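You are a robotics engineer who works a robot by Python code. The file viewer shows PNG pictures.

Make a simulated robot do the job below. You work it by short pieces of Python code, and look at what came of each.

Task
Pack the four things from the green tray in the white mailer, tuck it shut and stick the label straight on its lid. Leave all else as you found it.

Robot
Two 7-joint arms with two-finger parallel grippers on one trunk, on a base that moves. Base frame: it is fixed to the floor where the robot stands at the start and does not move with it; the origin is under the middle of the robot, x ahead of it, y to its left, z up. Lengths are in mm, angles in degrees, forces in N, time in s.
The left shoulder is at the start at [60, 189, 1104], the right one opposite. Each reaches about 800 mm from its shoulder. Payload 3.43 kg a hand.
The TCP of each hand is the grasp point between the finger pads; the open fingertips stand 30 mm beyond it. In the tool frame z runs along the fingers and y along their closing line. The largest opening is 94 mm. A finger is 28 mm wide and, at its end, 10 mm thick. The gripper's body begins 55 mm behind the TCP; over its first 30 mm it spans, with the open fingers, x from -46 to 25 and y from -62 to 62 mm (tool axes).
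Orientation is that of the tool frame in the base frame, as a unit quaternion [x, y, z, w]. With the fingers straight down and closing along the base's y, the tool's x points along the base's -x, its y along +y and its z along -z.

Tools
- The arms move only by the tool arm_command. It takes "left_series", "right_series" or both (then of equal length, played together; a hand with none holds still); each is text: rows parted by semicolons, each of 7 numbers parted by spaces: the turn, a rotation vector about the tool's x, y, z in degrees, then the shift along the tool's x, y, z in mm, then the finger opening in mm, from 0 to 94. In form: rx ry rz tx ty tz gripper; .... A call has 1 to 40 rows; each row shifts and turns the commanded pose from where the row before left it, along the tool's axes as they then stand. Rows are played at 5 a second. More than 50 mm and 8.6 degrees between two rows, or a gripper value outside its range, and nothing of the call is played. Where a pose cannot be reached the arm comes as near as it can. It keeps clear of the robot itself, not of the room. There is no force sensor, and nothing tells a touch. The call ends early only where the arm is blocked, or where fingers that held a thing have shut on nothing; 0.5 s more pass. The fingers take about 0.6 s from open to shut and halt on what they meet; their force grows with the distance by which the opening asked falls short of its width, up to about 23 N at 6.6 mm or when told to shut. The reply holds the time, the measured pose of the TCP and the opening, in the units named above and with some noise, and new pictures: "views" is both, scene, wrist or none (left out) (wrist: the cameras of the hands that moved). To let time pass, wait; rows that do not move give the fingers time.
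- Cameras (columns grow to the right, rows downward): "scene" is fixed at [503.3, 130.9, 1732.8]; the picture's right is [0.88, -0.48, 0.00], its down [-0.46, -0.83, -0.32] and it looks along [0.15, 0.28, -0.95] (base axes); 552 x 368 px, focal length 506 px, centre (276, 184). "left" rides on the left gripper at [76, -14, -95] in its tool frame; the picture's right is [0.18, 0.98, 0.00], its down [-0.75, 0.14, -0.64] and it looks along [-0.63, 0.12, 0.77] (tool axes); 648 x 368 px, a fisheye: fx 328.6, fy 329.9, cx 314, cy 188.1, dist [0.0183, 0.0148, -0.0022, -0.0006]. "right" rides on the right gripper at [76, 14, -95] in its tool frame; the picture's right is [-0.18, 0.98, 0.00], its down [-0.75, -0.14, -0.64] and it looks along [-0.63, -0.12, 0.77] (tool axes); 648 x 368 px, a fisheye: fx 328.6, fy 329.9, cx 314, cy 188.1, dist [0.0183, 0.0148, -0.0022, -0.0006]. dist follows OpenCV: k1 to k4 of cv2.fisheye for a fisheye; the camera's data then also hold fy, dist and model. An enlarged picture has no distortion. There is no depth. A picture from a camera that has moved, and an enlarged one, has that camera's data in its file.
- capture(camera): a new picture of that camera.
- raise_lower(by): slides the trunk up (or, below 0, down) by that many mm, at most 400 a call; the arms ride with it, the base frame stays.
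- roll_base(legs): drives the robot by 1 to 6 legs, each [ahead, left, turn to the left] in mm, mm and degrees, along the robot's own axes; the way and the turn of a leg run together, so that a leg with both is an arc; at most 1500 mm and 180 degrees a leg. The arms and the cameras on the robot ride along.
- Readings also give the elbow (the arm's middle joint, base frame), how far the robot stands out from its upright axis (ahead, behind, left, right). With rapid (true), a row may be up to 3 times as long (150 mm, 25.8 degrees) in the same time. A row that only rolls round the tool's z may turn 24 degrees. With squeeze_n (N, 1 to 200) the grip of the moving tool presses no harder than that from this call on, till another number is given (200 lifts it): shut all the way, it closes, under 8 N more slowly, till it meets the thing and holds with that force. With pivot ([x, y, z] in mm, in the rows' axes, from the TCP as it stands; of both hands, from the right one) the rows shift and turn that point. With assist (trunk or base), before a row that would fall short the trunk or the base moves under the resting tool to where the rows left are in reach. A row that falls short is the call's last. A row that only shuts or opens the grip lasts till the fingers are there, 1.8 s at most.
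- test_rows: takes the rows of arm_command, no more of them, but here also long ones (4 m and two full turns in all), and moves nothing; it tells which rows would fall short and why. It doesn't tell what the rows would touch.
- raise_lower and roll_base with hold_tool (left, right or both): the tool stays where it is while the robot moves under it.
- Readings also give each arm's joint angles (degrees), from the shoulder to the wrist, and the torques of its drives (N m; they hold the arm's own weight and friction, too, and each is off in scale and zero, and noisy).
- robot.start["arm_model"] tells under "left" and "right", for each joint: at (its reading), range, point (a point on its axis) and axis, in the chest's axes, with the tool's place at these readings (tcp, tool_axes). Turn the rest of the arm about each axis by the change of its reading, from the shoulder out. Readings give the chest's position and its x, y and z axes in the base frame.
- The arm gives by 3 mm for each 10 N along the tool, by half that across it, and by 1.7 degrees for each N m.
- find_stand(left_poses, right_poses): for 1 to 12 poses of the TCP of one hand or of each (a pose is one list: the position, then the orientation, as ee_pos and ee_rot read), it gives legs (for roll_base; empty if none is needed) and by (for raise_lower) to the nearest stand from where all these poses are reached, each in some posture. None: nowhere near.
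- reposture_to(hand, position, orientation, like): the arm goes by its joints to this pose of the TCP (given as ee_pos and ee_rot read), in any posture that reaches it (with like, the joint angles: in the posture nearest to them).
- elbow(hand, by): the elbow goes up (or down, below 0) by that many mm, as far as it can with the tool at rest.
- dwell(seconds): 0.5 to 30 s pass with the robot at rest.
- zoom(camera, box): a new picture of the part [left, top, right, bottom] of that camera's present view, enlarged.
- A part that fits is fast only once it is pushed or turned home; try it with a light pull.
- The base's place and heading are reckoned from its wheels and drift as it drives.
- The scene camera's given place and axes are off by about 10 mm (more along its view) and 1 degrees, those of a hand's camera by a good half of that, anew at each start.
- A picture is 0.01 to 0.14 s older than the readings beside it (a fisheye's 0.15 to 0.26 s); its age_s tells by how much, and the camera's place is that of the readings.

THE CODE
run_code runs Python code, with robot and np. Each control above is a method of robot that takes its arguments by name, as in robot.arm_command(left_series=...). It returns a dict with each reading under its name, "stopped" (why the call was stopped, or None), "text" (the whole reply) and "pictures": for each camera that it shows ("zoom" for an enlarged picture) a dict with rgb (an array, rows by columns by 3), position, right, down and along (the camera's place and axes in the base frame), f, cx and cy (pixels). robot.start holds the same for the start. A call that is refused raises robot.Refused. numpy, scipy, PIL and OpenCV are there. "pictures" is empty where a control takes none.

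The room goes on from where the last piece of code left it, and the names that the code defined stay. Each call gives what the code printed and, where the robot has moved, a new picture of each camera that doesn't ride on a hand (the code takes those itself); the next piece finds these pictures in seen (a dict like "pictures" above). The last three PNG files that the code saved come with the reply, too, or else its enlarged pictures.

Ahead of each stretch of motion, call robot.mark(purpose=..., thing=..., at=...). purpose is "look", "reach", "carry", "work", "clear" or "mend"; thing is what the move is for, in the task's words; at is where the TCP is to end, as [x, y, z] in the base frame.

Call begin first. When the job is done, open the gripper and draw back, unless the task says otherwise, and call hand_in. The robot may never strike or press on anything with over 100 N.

Request:
begin()

```text
The code runs in /workdir/runs/start0.
time: 0.0
left_ee_pos: [362.8, 451.7, 1032.3]
left_ee_rot: [0.0, 1.0, -0.001, -0.002]
left_opening: 93.7
left_joint angles: [40.9, 12.9, 23.6, 88.4, 0.0, 55.0, -40.9]
left_joint torques: [-0.02, -12.0, -8.61, -4.35, -0.02, 0.07, 0.07]
left_elbow: [180.6, 292.6, 1367.7]
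right_ee_pos: [346.1, 57.6, 1033.7]
right_ee_rot: [0.001, 1.0, 0.0, -0.001]
right_opening: 93.9
right_joint angles: [-40.8, 13.3, 15.1, 100.1, 0.0, 51.5, 40.8]
right_joint torques: [-1.22, -11.0, -8.42, -4.49, 0.06, 0.0, 0.08]
right_elbow: [166.8, -96.4, 1382.7]
trunk travel left (down, up): [-676.0, 314.0]
robot x, y, heading: [-0.5, -0.5, -0.0]
stands out: [416.0, 230.0, 514.0, 280.0]
chest position: [0.8, 1.5, 1103.9]
chest axes: [[1.0, 0.0, -0.0011], [0.0, 1.0, -0.0013], [0.0011, 0.0013, 1.0]]
at 0 s; pictures: scene
```

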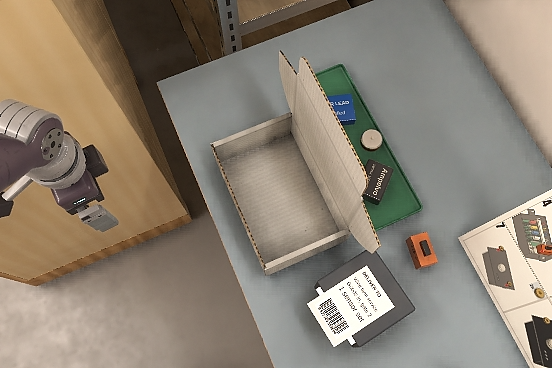

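```python
import json, os
from PIL import Image
print(robot.start.keys())
print(json.dumps(robot.start['arm_model'], default=lambda o: np.array(o).tolist()))
p=robot.start['pictures']['scene']
print({k:v for k,v in p.items() if k!='rgb'})
r=robot.zoom(camera='scene', box=[180,30,460,290]); Image.fromarray(r['pictures']['zoom']['rgb']).save('z1.png')
print(r['text'])
print({k:v for k,v in r['pictures']['zoom'].items() if k!='rgb'}, r['pictures']['zoom']['rgb'].shape)
for c in ['left','right']:
    r=robot.capture(camera=c); Image.fromarray(r['pictures'][c]['rgb']).save(c+'.png')
    print({k:v for k,v in r['pictures'][c].items() if k!='rgb'})
```

```text
dict_keys(['stopped', 'text', 'time', 'left_ee_pos', 'left_ee_rot', 'left_opening', 'left_joint angles', 'left_joint torques', 'left_elbow', 'right_ee_pos', 'right_ee_rot', 'right_opening', 'right_joint angles', 'right_joint torques', 'right_elbow', 'trunk travel left (down, up)', 'robot x, y, heading', 'stands out', 'chest position', 'chest axes', 'pictures', 'arm_model'])
{"left": {"at": [40.89, 12.92, 23.64, 88.44, -0.02, 54.99, -40.88], "range": [[-129.0, 129.0], [-18.0, 155.0], [-26.0, 95.0], [2.0, 147.0], [-164.0, 164.0], [-115.0, 55.0], [-172.0, 172.0]], "point": [[58.9, 187.5, -99.3], [58.8, 187.4, 0.7], [85.5, 210.4, 155.5], [177.9, 290.4, 262.6], [246.6, 349.9, 241.5], [360.6, 448.7, 136.3], [360.7, 448.8, 66.3]], "axis": [[-0.0011, -0.0013, 1.0], [-0.6547, 0.7559, 0.0003], [-0.6547, 0.7559, 0.0003], [-0.6547, 0.7559, 0.0003], [-0.6198, -0.5371, 0.5722], [-0.6545, 0.756, 0.0006], [-0.001, -0.0017, 1.0]], "slides": [false, false, false, false, false, false, false], "tcp": [360.8, 449.0, -68.7], "tool_axes": [[-1.0, 0.0, -0.001], [0.0, 1.0, 0.0017], [0.001, 0.0017, -1.0]]}, "right": {"at": [-40.81, 13.26, 15.13,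 100.08, 0.01, 51.51, 40.79], "range": [[-129.0, 129.0], [-18.0, 155.0], [-26.0, 95.0], [2.0, 147.0], [-164.0, 164.0], [-115.0, 55.0], [-172.0, 172.0]], "point": [[58.9, -190.2, -99.8], [58.8, -190.3, 0.2], [86.2, -166.7, 154.8], [166.3, -97.6, 278.2], [234.0, -39.2, 251.6], [343.1, 55.1, 137.4], [343.2, 55.2, 67.4]], "axis": [[0.0011, 0.0013, -1.0], [-0.6535, 0.7569, 0.0003], [-0.6535, 0.7569, 0.0003], [-0.6535, 0.7569, 0.0003], [0.5932, 0.5124, -0.6209], [-0.6534, 0.757, 0.0005], [0.0012, 0.0017, -1.0]], "slides": [false, false, false, false, false, false, false], "tcp": [343.3, 55.4, -67.6], "tool_axes": [[-1.0, -0.0001, -0.0012], [-0.0001, 1.0, 0.0017], [0.0012, 0.0017, -1.0]]}}
{'position': array([ 503.3,  130.9, 1732.8]), 'right': array([ 0.8761, -0.4821,  0.    ]), 'down': array([-0.4571, -0.8307, -0.3178]), 'along': array([ 0.1532,  0.2784, -0.9482]), 'f': 505.5, 'cx': 276.0, 'cy': 184.0, 'age_s': 0.101}
1.42 times; it has an f, cx and cy of its own
{'position': array([ 503.3,  130.9, 1732.8]), 'right': array([ 0.8761, -0.4821,  0.    ]), 'down': array([-0.4571, -0.8307, -0.3178]), 'along': array([ 0.1532,  0.2784, -0.9482]), 'f': 715.5, 'cx': 213.7, 'cy': 218.0, 'age_s': 0.101} (368, 552, 3)
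{'position': array([ 287.6,  438. , 1127.4]), 'right': array([-1.848e-01,  9.828e-01, -9.000e-04]), 'down': array([0.7548, 0.1425, 0.6403]), 'along': array([ 0.6294,  0.1177, -0.7681]), 'f': 328.6, 'cx': 314.0, 'cy': 188.1, 'fy': 329.9, 'dist': array([ 0.0183,  0.0148, -0.0022, -0.0006]), 'model': 'fisheye', 'age_s': 0.252}
{'position': array([ 268.8,   72.4, 1129.5]), 'right': array([ 0.1845,  0.9828, -0.001 ]), 'down': array([ 0.7545, -0.1409,  0.641 ]), 'along': array([ 0.6298, -0.1191, -0.7676]), 'f': 328.6, 'cx': 314.0, 'cy': 188.1, 'fy': 329.9, 'dist': array([ 0.0183,  0.0148, -0.0022, -0.0006]), 'model': 'fisheye', 'age_s': 0.255}
at 0 s; pictures: z1.png, left.png, right.png
```

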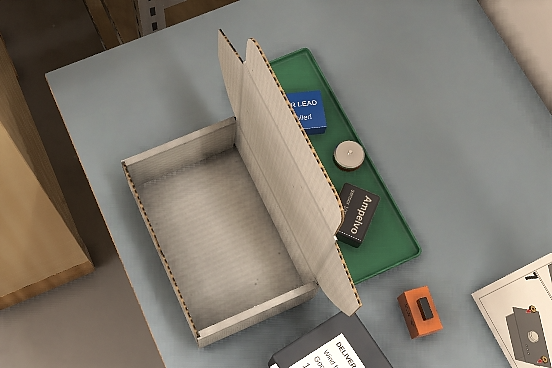

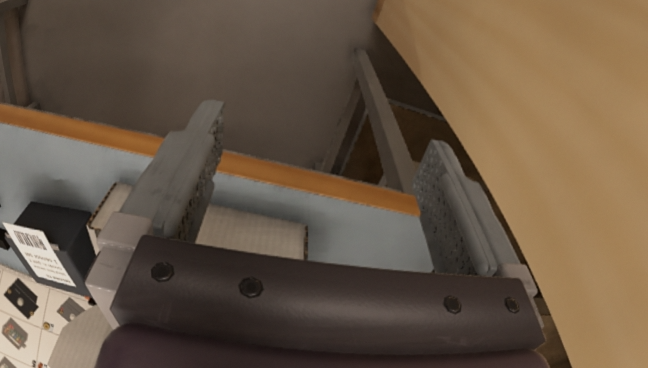

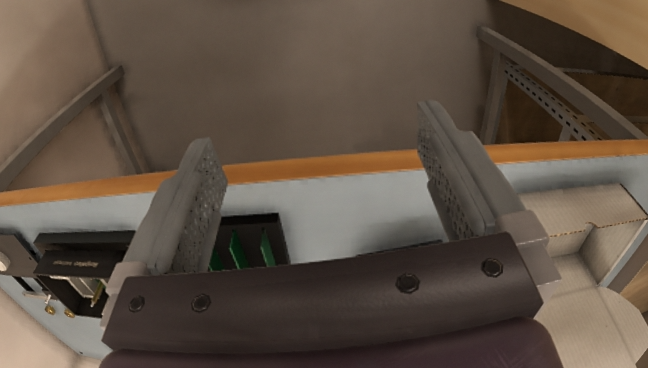

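```python
import cv2
PIC={}
def zm(cam, box, name, scale=2):
    r=robot.zoom(camera=cam, box=box); p=r['pictures']['zoom']; PIC[name]=p
    im=Image.fromarray(p['rgb']); im=im.resize((im.width*scale, im.height*scale), Image.LANCZOS); im.save(name+'.png')
    print(name, r['text'], p['f'],p['cx'],p['cy'], p['rgb'].shape)
    return p
zm('scene',[200,90,350,190],'s1')
zm('scene',[240,190,390,290],'s2')
zm('scene',[260,40,410,140],'s3')
```

```text
s1 3.68 times; it has an f, cx and cy of its own 1860.4 279.7 345.9 (368, 552, 3)
s2 3.68 times; it has an f, cx and cy of its own 1860.4 132.5 -22.1 (368, 552, 3)
s3 3.68 times; it has an f, cx and cy of its own 1860.4 58.9 529.9 (368, 552, 3)
at 0 s; pictures: s1.png, s2.png, s3.png
```

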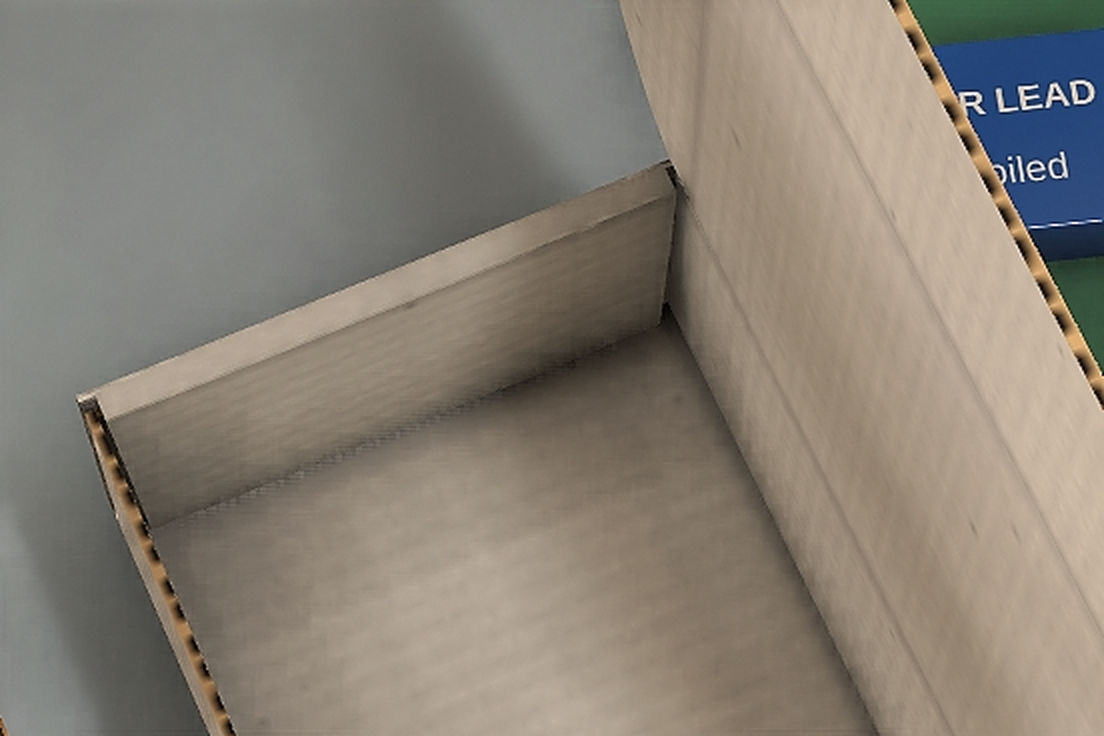

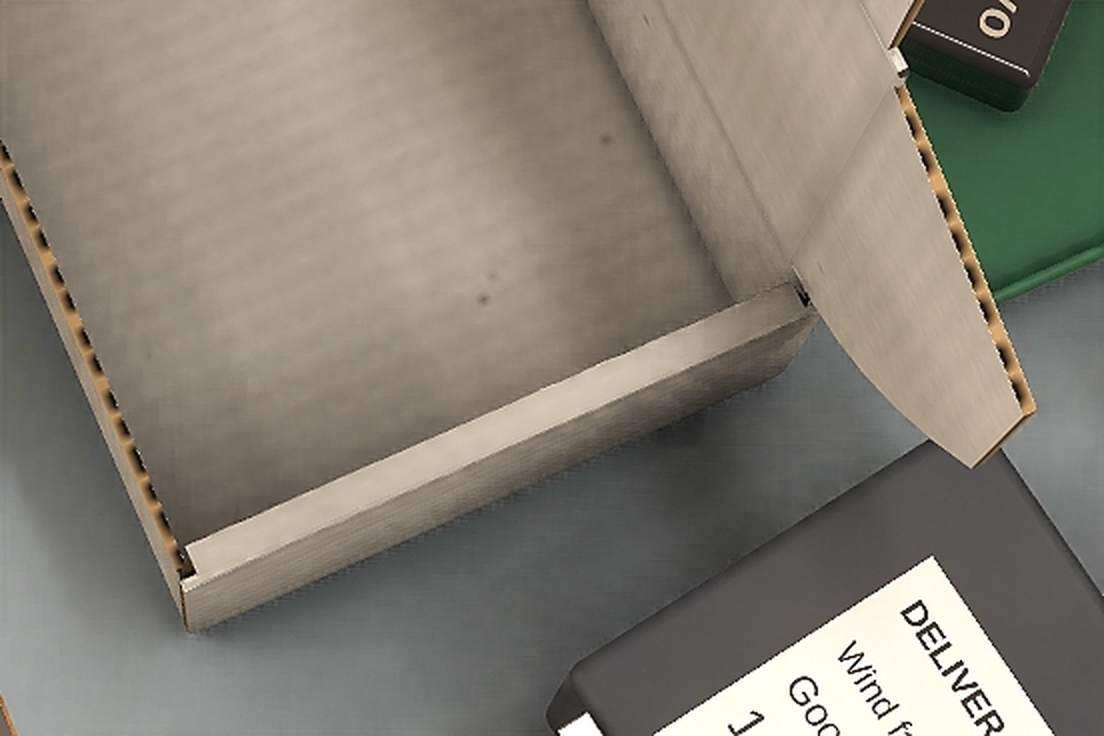

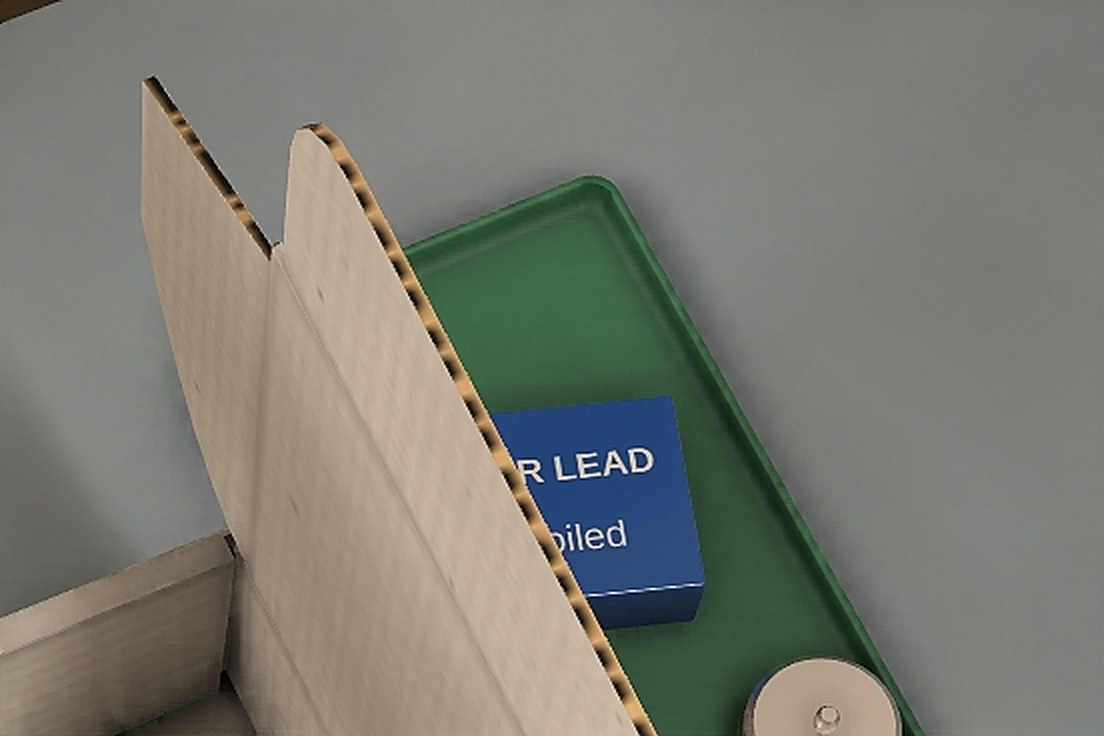

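```python
zm('scene',[310,110,460,210],'s4')
zm('scene',[280,245,445,355],'s5')
zm('scene',[320,170,470,270],'s6')
```

```text
s4 3.68 times; it has an f, cx and cy of its own 1860.4 -125.1 272.3 (368, 552, 3)
s5 3.35 times; it has an f, cx and cy of its own 1691.2 -13.4 -204.1 (368, 552, 3)
s6 3.68 times; it has an f, cx and cy of its own 1860.4 -161.9 51.5 (368, 552, 3)
at 0 s; pictures: s4.png, s5.png, s6.png
```

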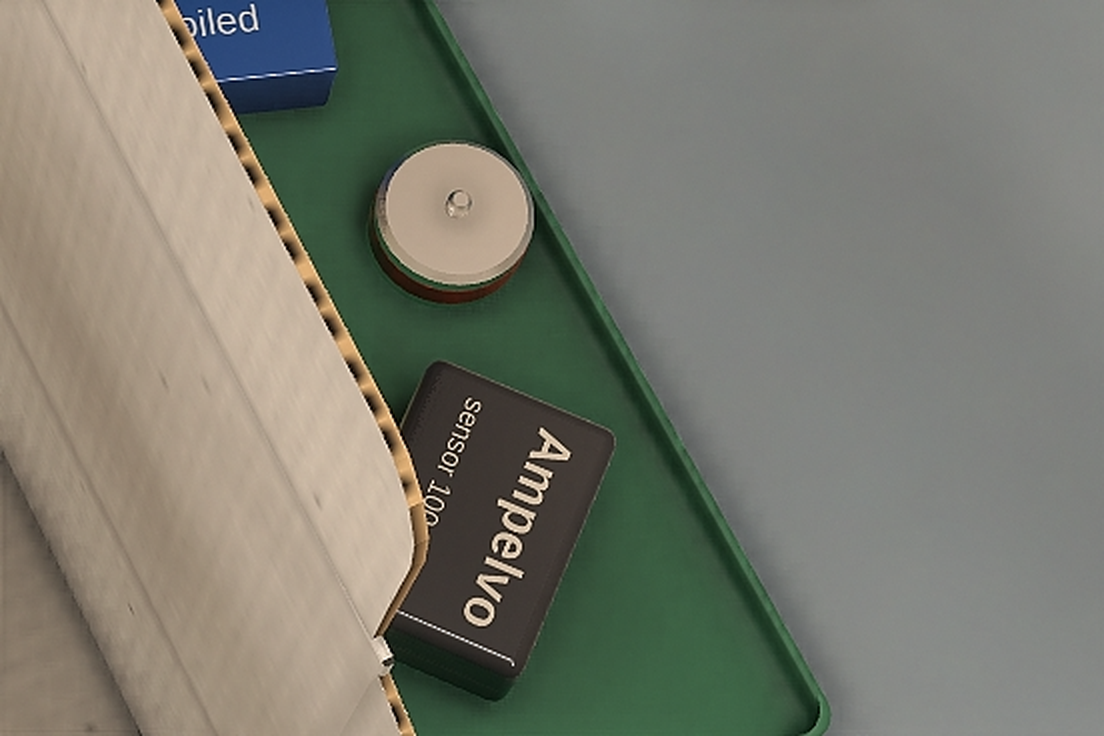

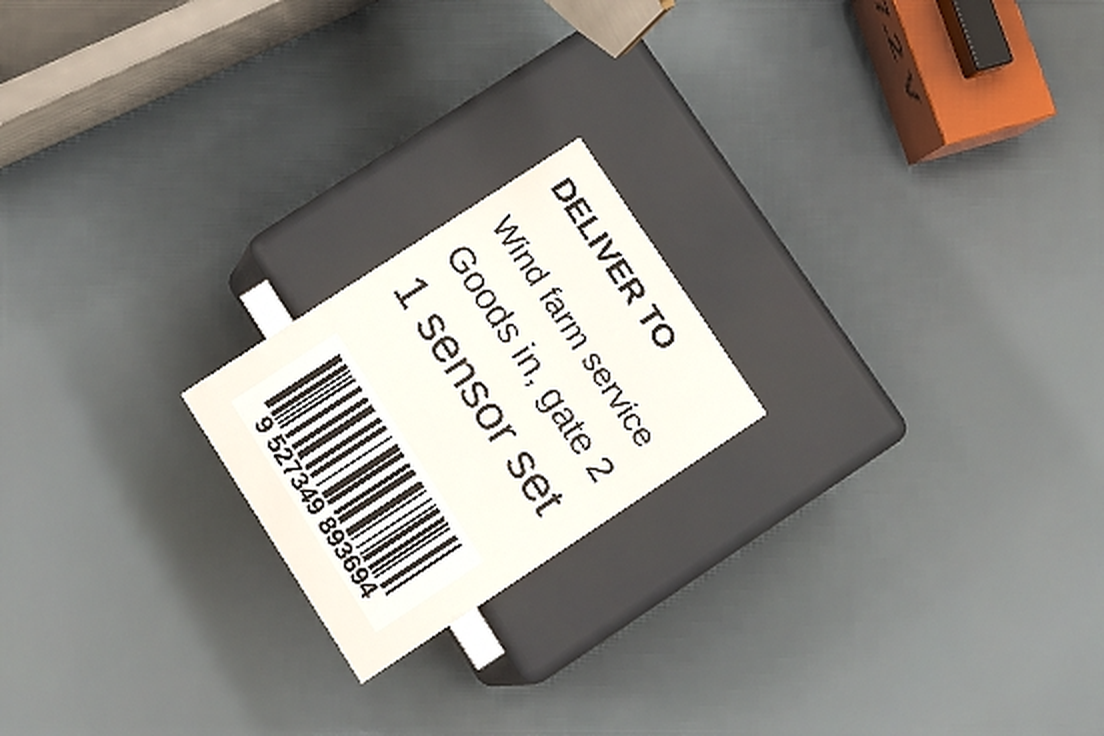

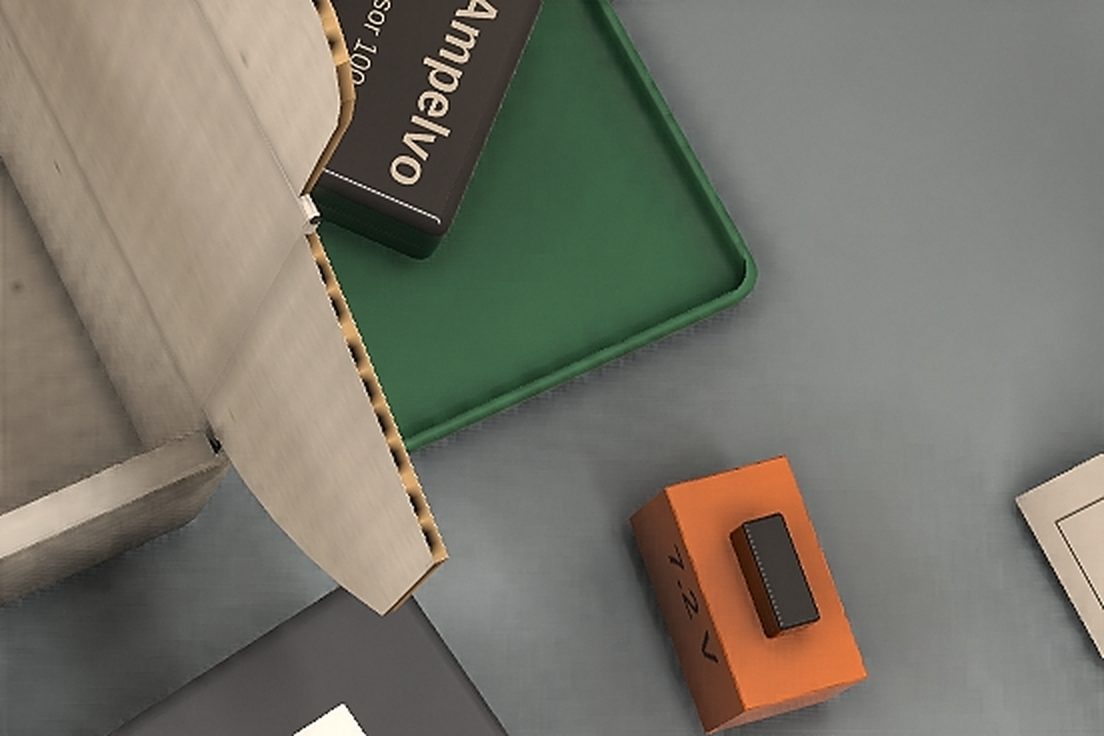

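```python
def cap(cam,name,scale=2):
    r=robot.capture(camera=cam); p=r['pictures'][cam]; PIC[name]=p
    im=Image.fromarray(p['rgb']); im=im.resize((im.width*scale, im.height*scale), Image.LANCZOS); im.save(name+'.png')
    return p
def ray(p,u,v,scale=2):
    if isinstance(p,str): p=PIC[p]
    u=(u+0.5)/scale-0.5; v=(v+0.5)/scale-0.5
    if p.get('model')=='fisheye':
        K=np.array([[p['f'],0,p['cx']],[0,p['fy'],p['cy']],[0,0,1.]])
        x,y=cv2.fisheye.undistortPoints(np.array([[[u,v]]],float),K,np.array(p['dist'],float))[0,0]
    else:
        x=(u-p['cx'])/p['f']; y=(v-p['cy'])/p.get('fy',p['f'])
    d=np.array(p['right'])*x+np.array(p['down'])*y+np.array(p['along'])
    return np.array(p['position'],float), d/np.linalg.norm(d)
def proj(p,P,scale=2):
    if isinstance(p,str): p=PIC[p]
    P=np.atleast_2d(np.array(P,float))-p['position']
    c=np.stack([P@p['right'],P@p['down'],P@p['along']],1)
    if p.get('model')=='fisheye':
        r=np.hypot(c[:,0],c[:,1]); th=np.arctan2(r,c[:,2]); k=p['dist']
        td=th*(1+k[0]*th**2+k[1]*th**4+k[2]*th**6+k[3]*th**8)
        u=p['f']*td*c[:,0]/np.maximum(r,1e-9)+p['cx']; v=p['fy']*td*c[:,1]/np.maximum(r,1e-9)+p['cy']
    else:
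        u=p['f']*c[:,0]/c[:,2]+p['cx']; v=p.get('fy',p['f'])*c[:,1]/c[:,2]+p['cy']
    return np.stack([(u+0.5)*scale-0.5,(v+0.5)*scale-0.5],1)
def tri(*obs):
    A=np.zeros((3,3)); b=np.zeros(3); rs=[ray(*o) for o in obs]
    for o,d in rs:
        M=np.eye(3)-np.outer(d,d); A+=M; b+=M@o
    P=np.linalg.solve(A,b)
    return P.round(1), [round(float(np.linalg.norm(np.cross(P-o,d))),1) for o,d in rs]
def atz(p,u,v,z,scale=2):
    o,d=ray(p,u,v,scale); return (o+d*(z-o[2])/d[2]).round(1)
zm('right',[490,160,648,300],'r1')
zm('left',[170,160,440,290],'l1')
zm('left',[0,165,180,305],'l2')
```

```text
r1 1.94 times; it has an f, cx and cy of its own 638.7 -377.1 193.4 (648, 648, 3)
l1 2.20 times; it has an f, cx and cy of its own 722.3 348.1 234.0 (648, 648, 3)
l2 1.98 times; it has an f, cx and cy of its own 649.8 928.0 183.9 (648, 648, 3)
at 0 s; pictures: r1.png, l1.png, l2.png
```

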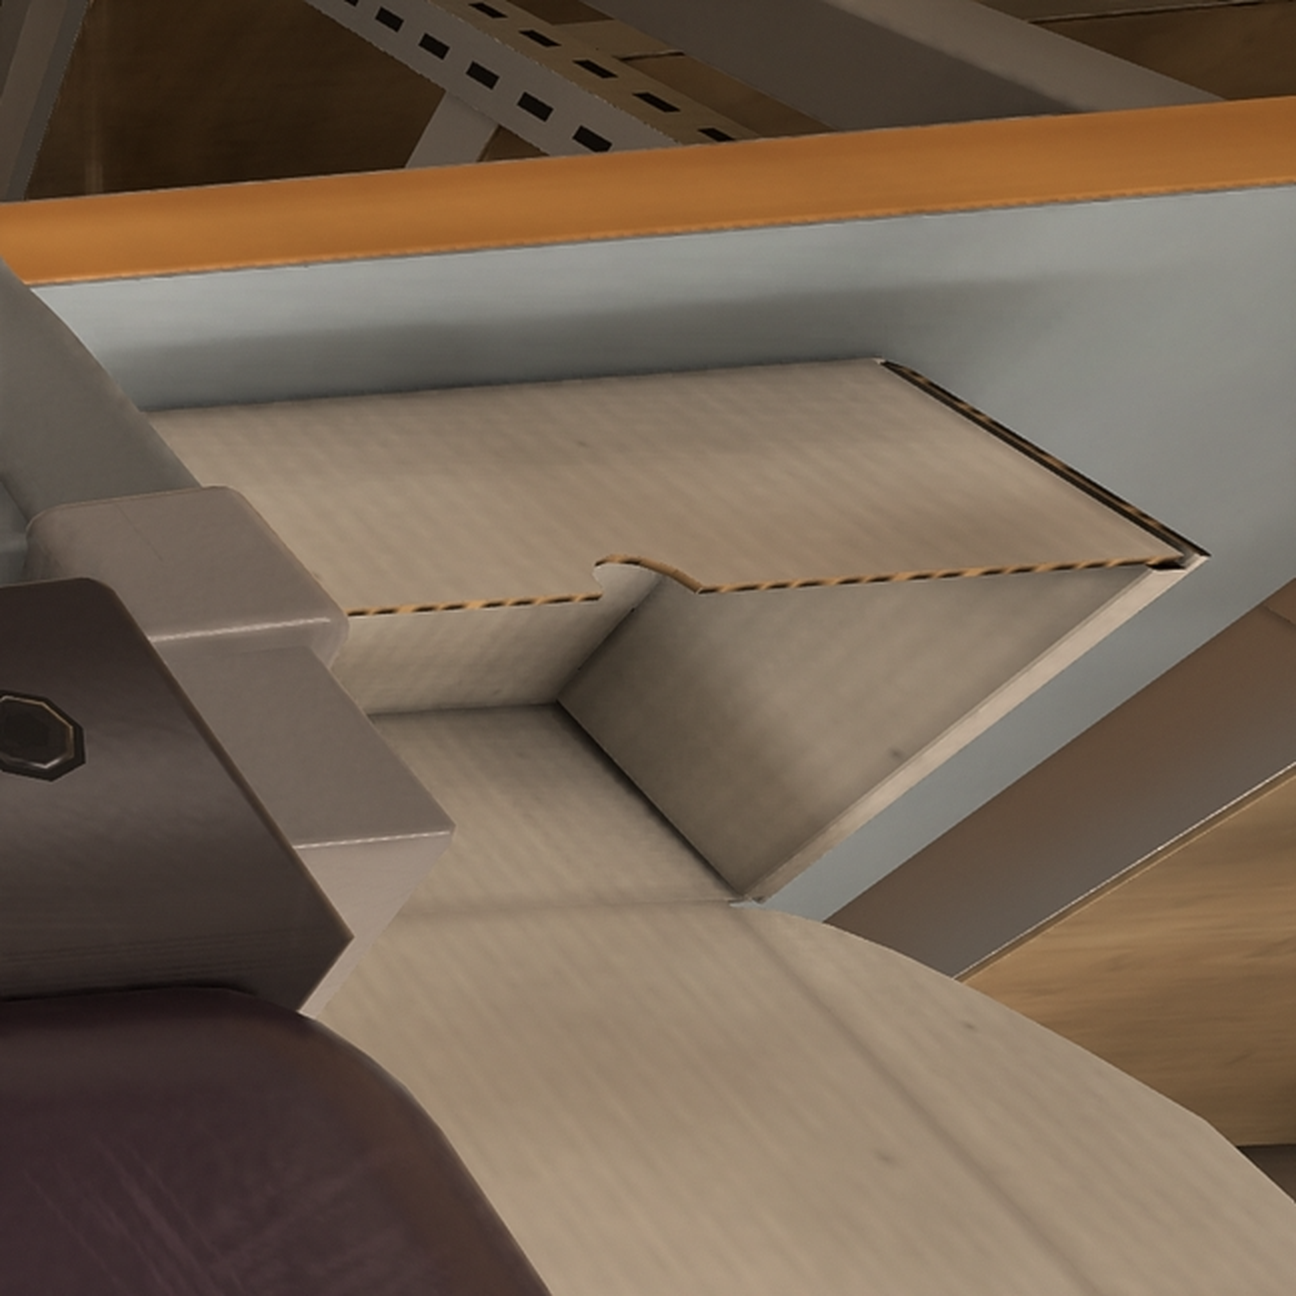

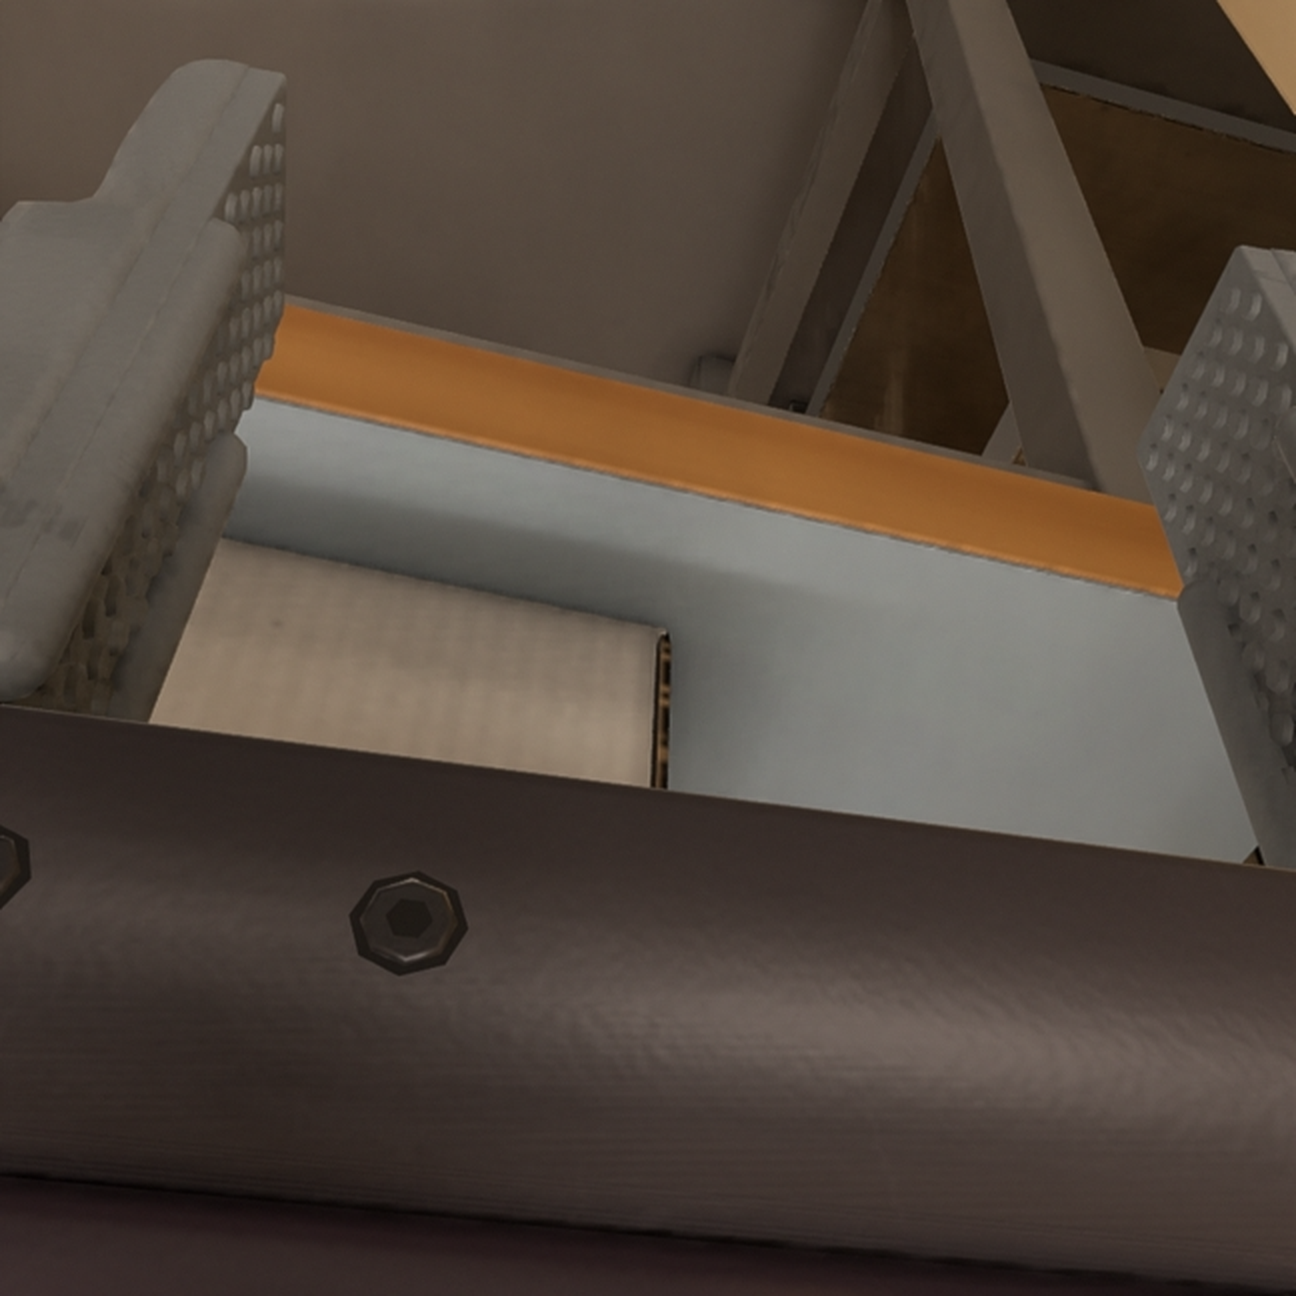

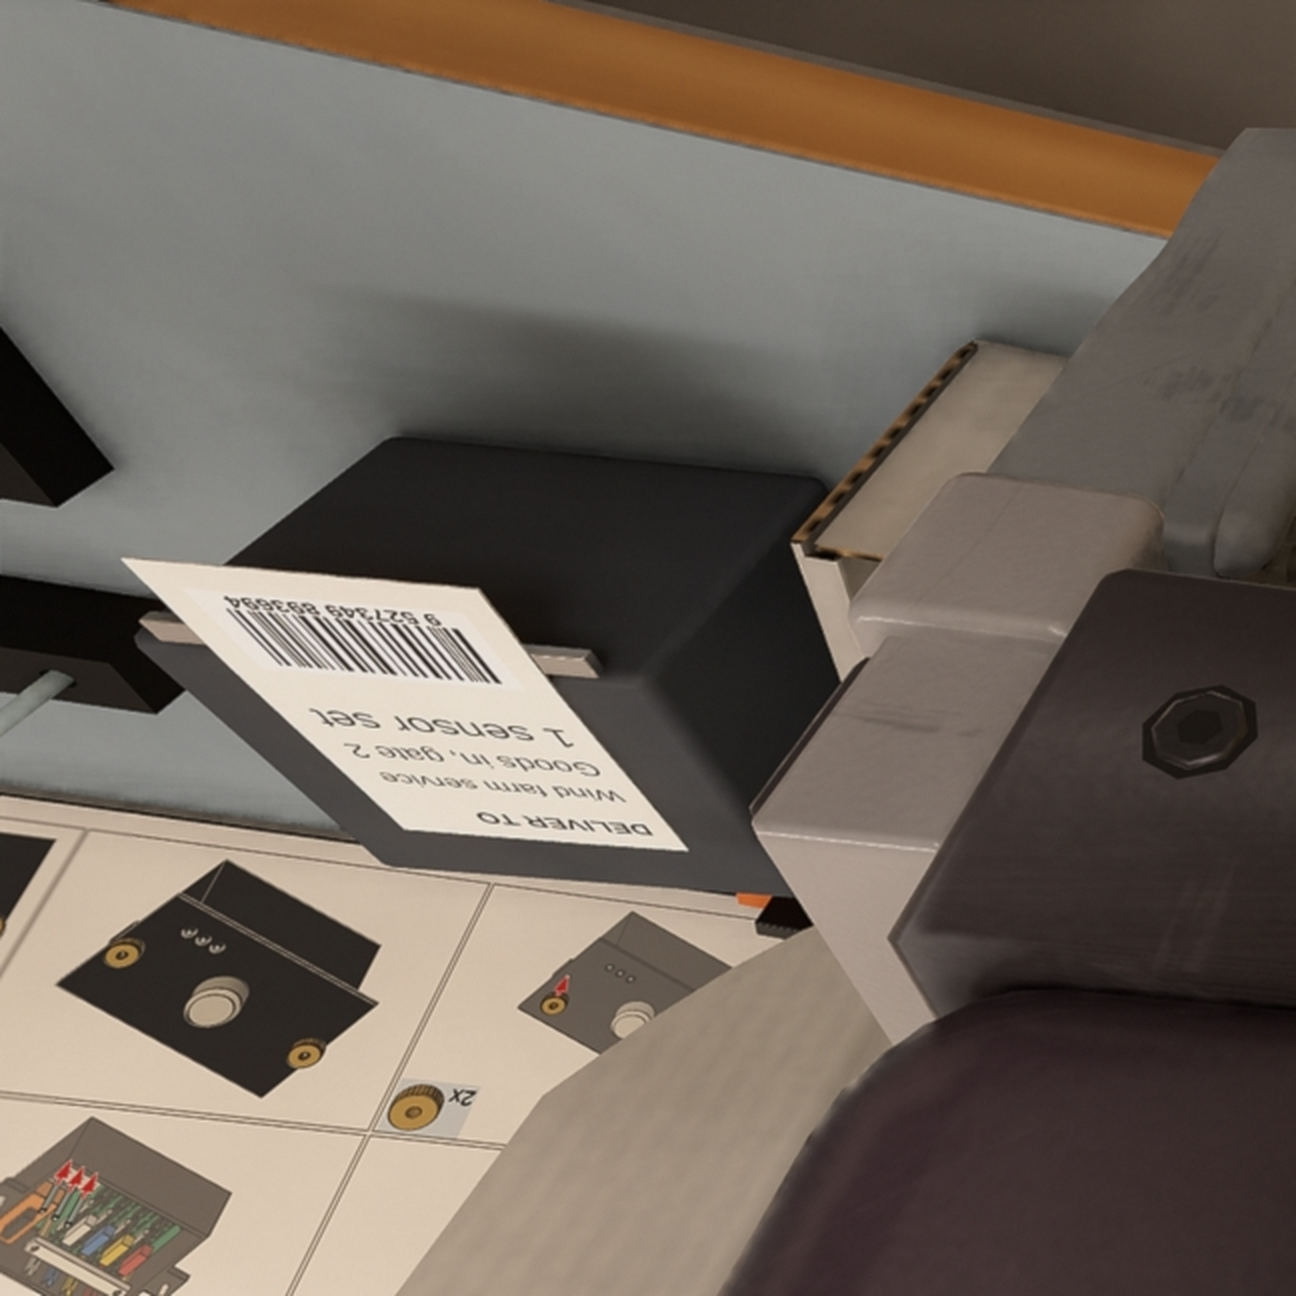

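```python
print('FL top outer', tri(('s1',78,399),('r1',1209,555)))
print('FL bottom', tri(('s1',118,519),('r1',882,360),('l1',664,629)), tri(('r1',882,360),('l1',664,629)))
print('BL top inner', tri(('s1',676,192),('r1',742,895)))
print('BL floor', tri(('s1',664,318),('r1',557,702)))
print('FR top outer', tri(('s2',183,592),('l2',792,544)))
print('FR bottom', tri(('s2',186,632),('l2',972,341)))
print('label', tri(('s5',181,393),('l2',477,589)), tri(('s5',362,684),('l2',122,558)), tri(('s5',580,138),('l2',688,850)), tri(('s5',767,412),('l2',405,828)))
print('dot', tri(('s1',410,303),('r1',896,753)))
print('dot2', tri(('s3',197,388),('r1',969,1026)))
print('dot3', tri(('s3',295,508),('r1',886,1158)))
print('wing corner', tri(('s3',141,212),('r1',1203,1117)))
print('wing R corner', tri(('s2',972,467),('l2',545,1095)))
```

```text
FL top outer (array([571. , 485.2, 924.5]), [1.9, 1.9])
FL bottom (array([571.5, 482.4, 850.8]), [2.6, 2.3, 0.7]) (array([574.1, 482.5, 848.8]), [0.3, 0.3])
BL top inner (array([720.8, 461.9, 926.4]), [3.6, 3.6])
BL floor (array([720. , 461.4, 854.6]), [4.1, 4.1])
FR top outer (array([545.8, 246.4, 930.3]), [3.1, 3.1])
FR bottom (array([545.8, 248.4, 857.4]), [3.3, 3.3])
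label (array([577.9, 169.1, 929.4]), [4.0, 4.0]) (array([581.6,  94.1, 928.8]), [3.8, 3.8]) (array([690.9, 174.7, 930.4]), [3.5, 3.5]) (array([694.7,  99.9, 929.7]), [3.9, 3.9])
dot (array([652.1, 469.2, 922. ]), [3.2, 3.2])
dot2 (array([723.7, 487.9, 966.9]), [3.1, 3.1])
dot3 (array([718.8, 436.5, 999.4]), [3.2, 3.2])
wing corner (array([727.2, 521.8, 992. ]), [2.8, 2.8])
wing R corner (array([692.2, 182.3, 995. ]), [3.4, 3.4])
at 0 s; pictures: none, as the robot has not moved
```

```python
PIC['s0']=robot.start['pictures']['scene']
zm('scene',[0,90,210,240],'g1')
zm('scene',[40,140,175,235],'g2')
for n,(u,v) in dict(table_FL=(157,82),table_F=(273,367),table_L=(370,0),table_B1=(445,0),table_B2=(551,175)).items(): print(n,atz('s0',u,v,852,1))
print('cab',atz('s0',190,220,0,1),atz('s0',30,285,0,1))
print('tray',atz('s3',603,172,865),atz('s6',765,285,865),atz('s3',405,250,865),atz('s6',410,450,865))
print('blue',atz('s3',672,397,885),atz('s3',704,582,885),atz('s3',590,595,885),atz('s3',694,620,856))
print('round',atz('s4',459,212,885))
print('sensor',atz('s4',435,358,885),atz('s4',620,432,885),atz('s4',518,675,885),atz('s4',500,702,856))
# lid: intersect with vertical planes
def atplane(p,u,v,P0,n,scale=2):
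    o,d=ray(p,u,v,scale); n=np.array(n,float); return (o+d*((np.array(P0)-o)@n)/(d@n)).round(1)
FL=atz('s1',78,399,927); FR=atz('s2',183,592,927); BL=atz('s1',665,161,927); BR=atz('s2',812,312,927)
print(FL,FR,BL,BR,np.linalg.norm(FL-FR),np.linalg.norm(BL-BR),np.linalg.norm(FL-BL),np.linalg.norm(FR-BR))
vv=(FL-FR)/np.linalg.norm(FL-FR); print(np.degrees(np.arctan2(-vv[0],vv[1])))
hl=atz('s3',243,560,927); hr=atz('s2',793,265,927); print(hl,hr)
print('lid top L',atplane('s3',272,260,hl,vv),'lid top R',atplane('s2',897,88,hr,vv))
```

```text
g1 2.45 times; it has an f, cx and cy of its own 1240.2 677.1 230.6 (368, 552, 3)
g2 3.87 times; it has an f, cx and cy of its own 1958.3 928.7 170.4 (368, 552, 3)
table_FL [542.3 688.3 852. ]
table_F [488.8 114.8 852. ]
table_L [1013.8  650.5  852. ]
table_B1 [1151.3  574.8  852. ]
table_B2 [1099.5  159.8  852. ]
cab [452.6 668.6   0. ] [-121.   725.3    0. ]
tray [877.8 542.7 865. ] [851.9 218.1 865. ] [819.5 547.7 865. ] [754.7 225.  865. ]
blue [850.4 468.2 885. ] [830.2 419.9 885. ] [803.3 430.6 885. ] [833.4 421.8 856. ]
round [836.1 371.4 885. ]
sensor [810.2 341.4 885. ] [839.2 303.4 885. ] [784.3 263.4 885. ] [786.4 264.2 856. ]
[569.4 485.6 927. ] [548.1 249.2 927. ] [720.4 473.1 927. ] [699.4 236.4 927. ] 237.3576415454114 237.62973298810905 151.51650075156832 151.8404754997823
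-5.148534598224052
[720.5 463.7 927. ] [701.3 247.6 927. ]
lid top L [ 722.2  463.5 1063.3] lid top R [ 702.6  247.5 1063.7]
at 0 s; pictures: g1.png, g2.png
```

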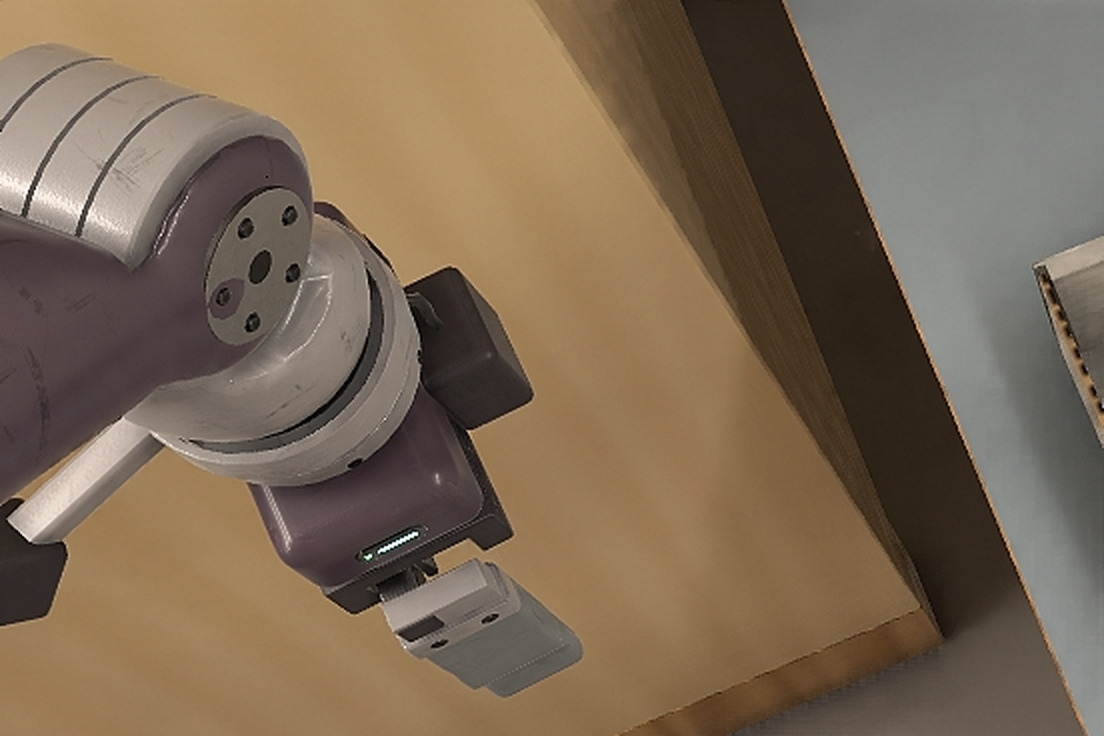

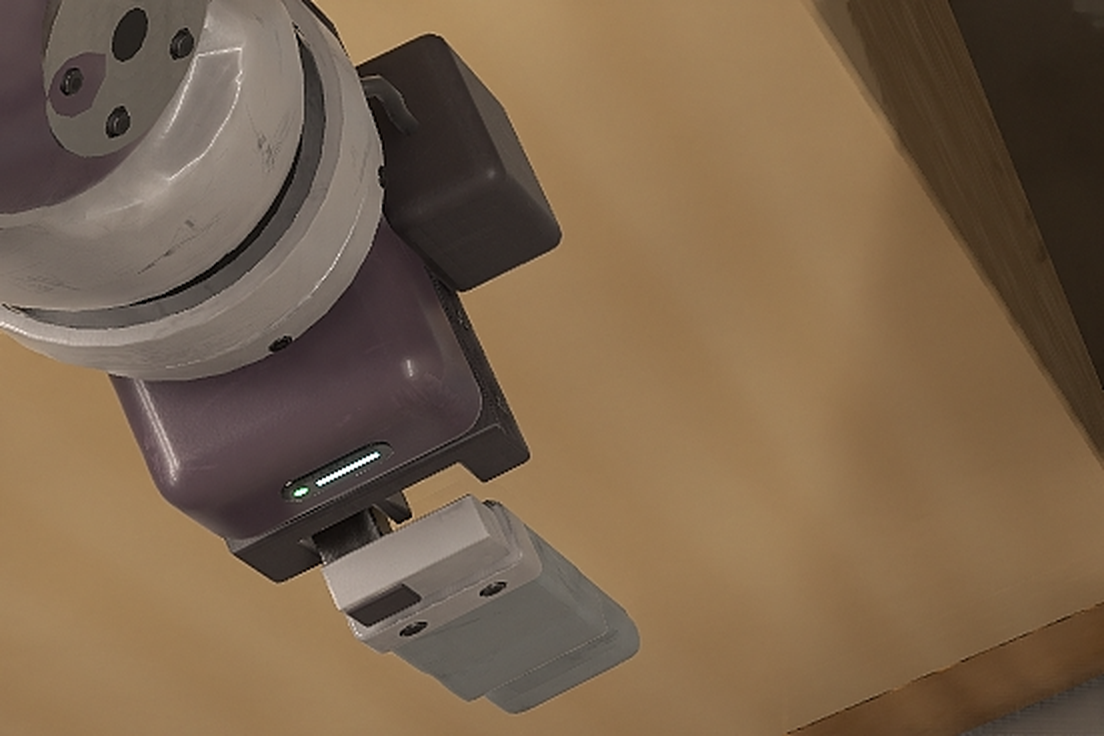

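```python
from scipy.spatial.transform import Rotation as Rot, Slerp
from scipy.optimize import least_squares
AM=robot.start['arm_model']
def fk(hand,q,chest=None):
    m=AM[hand]; pts=np.array(m['point'],float); ax=np.array(m['axis'],float)
    R=np.eye(3); t=np.zeros(3); P=[]; A=[]
    for i in range(7):
        P.append(R@pts[i]+t); A.append(R@ax[i])
        Ri=Rot.from_rotvec(ax[i]/np.linalg.norm(ax[i])*np.radians(q[i]-m['at'][i])).as_matrix()
        t=R@(pts[i]-Ri@pts[i])+t; R=R@Ri
    tcp=R@np.array(m['tcp'])+t; T=R@np.array(m['tool_axes']).T; P=np.array(P); A=np.array(A)
    if chest is not None:
        c,C=chest; tcp=C@tcp+c; T=C@T; P=P@C.T+c; A=A@C.T
    return tcp,T,P,A
for q in ([0,0,0,0,0,0,0],[0,90,0,0,0,0,0],[0,90,0,60,0,30,0]):
    t,T,P,A=fk('left',q); print(q,t.round(0)); print(P.round(0))
def Rdown(camdir):
    # fingers down, tool x (camera side) at heading camdir (deg, base)
    c,s=np.cos(np.radians(camdir)),np.sin(np.radians(camdir))
    x=np.array([c,s,0]); z=np.array([0,0,-1.]); return np.stack([x,np.cross(z,x),z],1)
def quat(R): return Rot.from_matrix(R).as_quat().tolist()
poses=[[806,458,890]+quat(Rdown(-22)),[797,302,890]+quat(Rdown(36)),[836,371,890]+quat(Rdown(-60)),[640,360,890]+quat(Rdown(-95)),[760,360,1200]+quat(Rdown(-60))]
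print(robot.find_stand(left_poses=poses)['text'])
zm('left',[340,0,648,200],'l3',1)
zm('right',[130,150,460,330],'r2',1)
```

```text
[0, 0, 0, 0, 0, 0, 0] [ 58. 186. 794.]
[[ 59. 188. -99.]
 [ 59. 187.   1.]
 [ 59. 187. 159.]
 [ 93. 187. 318.]
 [ 58. 187. 405.]
 [ 58. 187. 589.]
 [ 58. 186. 659.]]
[0, 90, 0, 0, 0, 0, 0] [852. 187.   2.]
[[ 59. 188. -99.]
 [ 59. 187.   1.]
 [218. 187.   1.]
 [376. 187. -34.]
 [463. 187.   1.]
 [647. 187.   1.]
 [717. 187.   2.]]
[0, 90, 0, 60, 0, 30, 0] [ 542.  188. -455.]
[[  59.  188.  -99.]
 [  59.  187.    1.]
 [ 218.  187.    1.]
 [ 376.  187.  -34.]
 [ 450.  188.  -91.]
 [ 542.  188. -250.]
 [ 542.  188. -320.]]
legs: [[375.0, 75.0, 0.0]]
by: 200.0
l3 0.90 times; it has an f, cx and cy of its own 294.8 15.6 632.0 (648, 648, 3)
r2 1.69 times; it has an f, cx and cy of its own 553.8 368.0 218.1 (648, 648, 3)
at 0 s; pictures: scene, l3.png, r2.png
```

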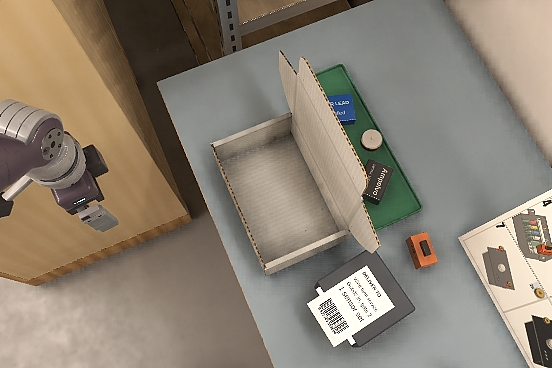

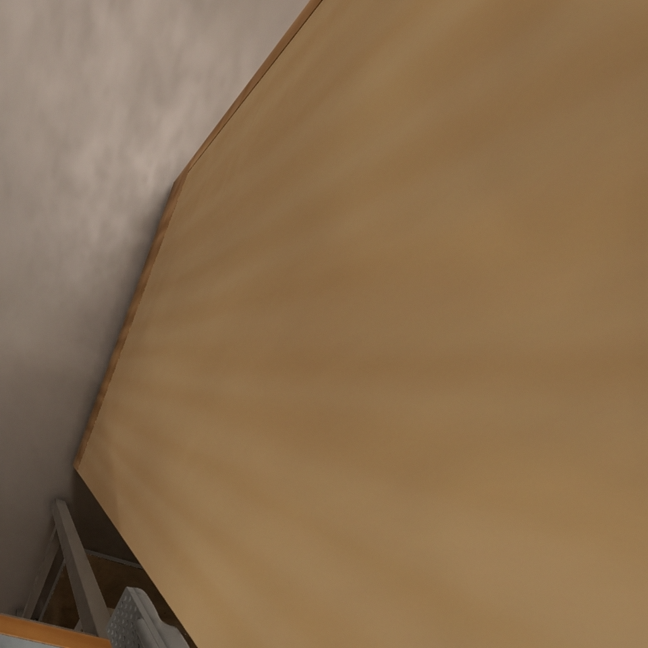

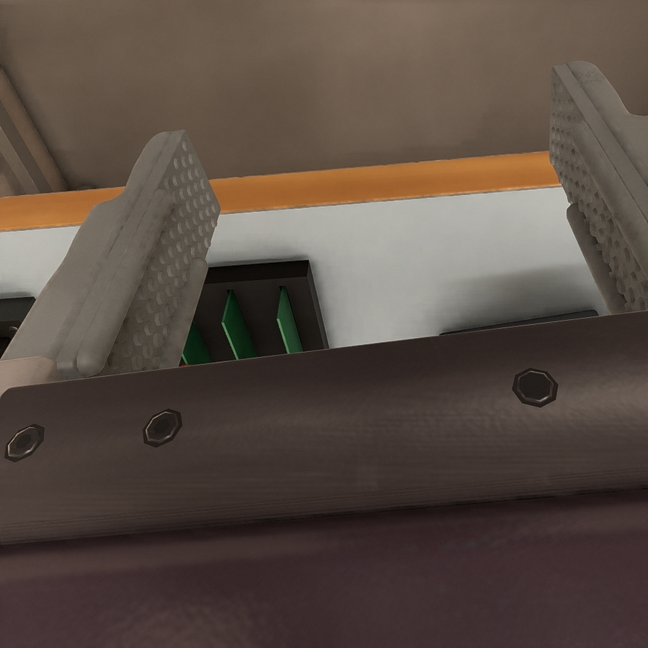

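```python
YAW=-5.2; O=np.array([711,355.5,0.])
def setframe(o,yaw):
    global O,YAW,EA,EB,RB
    O=np.array([o[0],o[1],0.]); YAW=yaw; RB=Rot.from_euler('z',yaw,degrees=True).as_matrix(); EA=RB[:,0]; EB=RB[:,1]
setframe(O,YAW)
def W(a,b=None,z=None):
    p=np.array(a,float) if b is None else np.array([a,b,z],float)
    return p@RB.T+O
def B(P): return ((np.array(P,float)-O)@RB).round(1)
print('cab',B(atz('l3',74,465,0,1)),B(atz('l3',175,180,0,1)),B(atz('l3',310,0,0,1)), 'leg',B(atz('l3',60,499,0,1)))
def chest_of(a,b,yaw,z):
    return (W(a,b,z),Rot.from_euler('z',YAW+yaw,degrees=True).as_matrix())
def ik(hand,P,R,chest,q0,w=0.02,elev=None):
    rg=np.array(AM[hand]['range']); q0=np.clip(q0,rg[:,0]+.01,rg[:,1]-.01)
    def f(q):
        t,T,Pj,A=fk(hand,q,chest)
        r=[t-P,np.degrees(Rot.from_matrix(T@R.T).as_rotvec())*4,w*(q-q0)]
        if elev is not None: r.append([0.1*(np.degrees(np.arcsin(-A[4][2]))-elev)])
        return np.concatenate(r)
    s=least_squares(f,q0,bounds=(rg[:,0],rg[:,1]),xtol=1e-4,ftol=1e-6)
    return s.x,np.linalg.norm(s.fun[:6])
def lidpts():
    pts=[[0,b,z] for b in np.linspace(-108,108,19) for z in np.linspace(927,1130,15)]
    pts+=[[0,b,z] for b in list(np.linspace(-170,-108,5))+list(np.linspace(108,170,5)) for z in np.linspace(960,1068,8)]
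    return W(np.array(pts))
LP=lidpts()
def segd(pts,p,q):
    d=q-p; t=np.clip((pts-p)@d/(d@d),0,1); return np.linalg.norm(pts-p-t[:,None]*d,axis=1).min()
items=dict(blue=B([806,458,890]),sensor=B([797,302,890]),rnd=B([836,371,890]),hid=np.array([55,20,890.]),hid2=np.array([55,170,890.]))
print(items)
for ba,bb,by in [(-440,-100,0),(-400,-100,0),(-360,-100,0),(-400,-100,-20)]:
  for cz in (1300,1400):
    ch=chest_of(ba,bb,by,cz); out=[]
    for n,p in items.items():
        q,e=ik('left',W(p),Rdown(-90),ch,np.array([0,70,10,60,0,40,90.]),w=0.002,elev=90)
        t,T,Pj,A=fk('left',q,ch)
        out.append(f"{n}: e{e:.0f} el{np.degrees(np.arcsin(-A[4][2])):.0f} d{segd(LP,Pj[4],Pj[5]):.0f}")
    print(ba,bb,by,cz,out)
```

```text
cab [-286.   288.7    0. ] [-857.   283.4    0. ] [-1082.1   403.9     0. ] leg [-171.3  282.9    0. ]
{'blue': array([ 85.3, 110.7, 890. ]), 'sensor': array([ 90.5, -45.5, 890. ]), 'rnd': array([123.1,  26.8, 890. ]), 'hid': array([ 55.,  20., 890.]), 'hid2': array([ 55., 170., 890.])}
-440 -100 0 1300 ['blue: e0 el-41 d30', 'sensor: e0 el-38 d30', 'rnd: e0 el-35 d43', 'hid: e0 el-44 d14', 'hid2: e0 el-44 d55']
-440 -100 0 1400 ['blue: e0 el-45 d36', 'sensor: e1 el-39 d32', 'rnd: e0 el-35 d42', 'hid: e0 el-49 d20', 'hid2: e0 el-49 d57']
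-400 -100 0 1300 ['blue: e0 el-46 d37', 'sensor: e0 el-43 d39', 'rnd: e0 el-41 d55', 'hid: e0 el-48 d19', 'hid2: e0 el-48 d56']
-400 -100 0 1400 ['blue: e0 el-52 d46', 'sensor: e0 el-48 d46', 'rnd: e0 el-45 d62', 'hid: e0 el-55 d26', 'hid2: e0 el-55 d60']
-360 -100 0 1300 ['blue: e1 el-51 d44', 'sensor: e0 el-47 d45', 'rnd: e0 el-46 d65', 'hid: e1 el-58 d29', 'hid2: e1 el-57 d61']
-360 -100 0 1400 ['blue: e0 el-57 d53', 'sensor: e0 el-54 d55', 'rnd: e0 el-51 d75', 'hid: e0 el-60 d31', 'hid2: e0 el-60 d61']
-400 -100 -20 1300 ['blue: e1 el-56 d52', 'sensor: e1 el-51 d51', 'rnd: e0 el-48 d69', 'hid: e0 el-64 d35', 'hid2: e1 el-60 d61']
-400 -100 -20 1400 ['blue: e0 el-59 d56', 'sensor: e0 el-58 d59', 'rnd: e0 el-55 d81', 'hid: e0 el-63 d34', 'hid2: e0 el-61 d62']
at 0 s; pictures: none, as the robot has not moved
```

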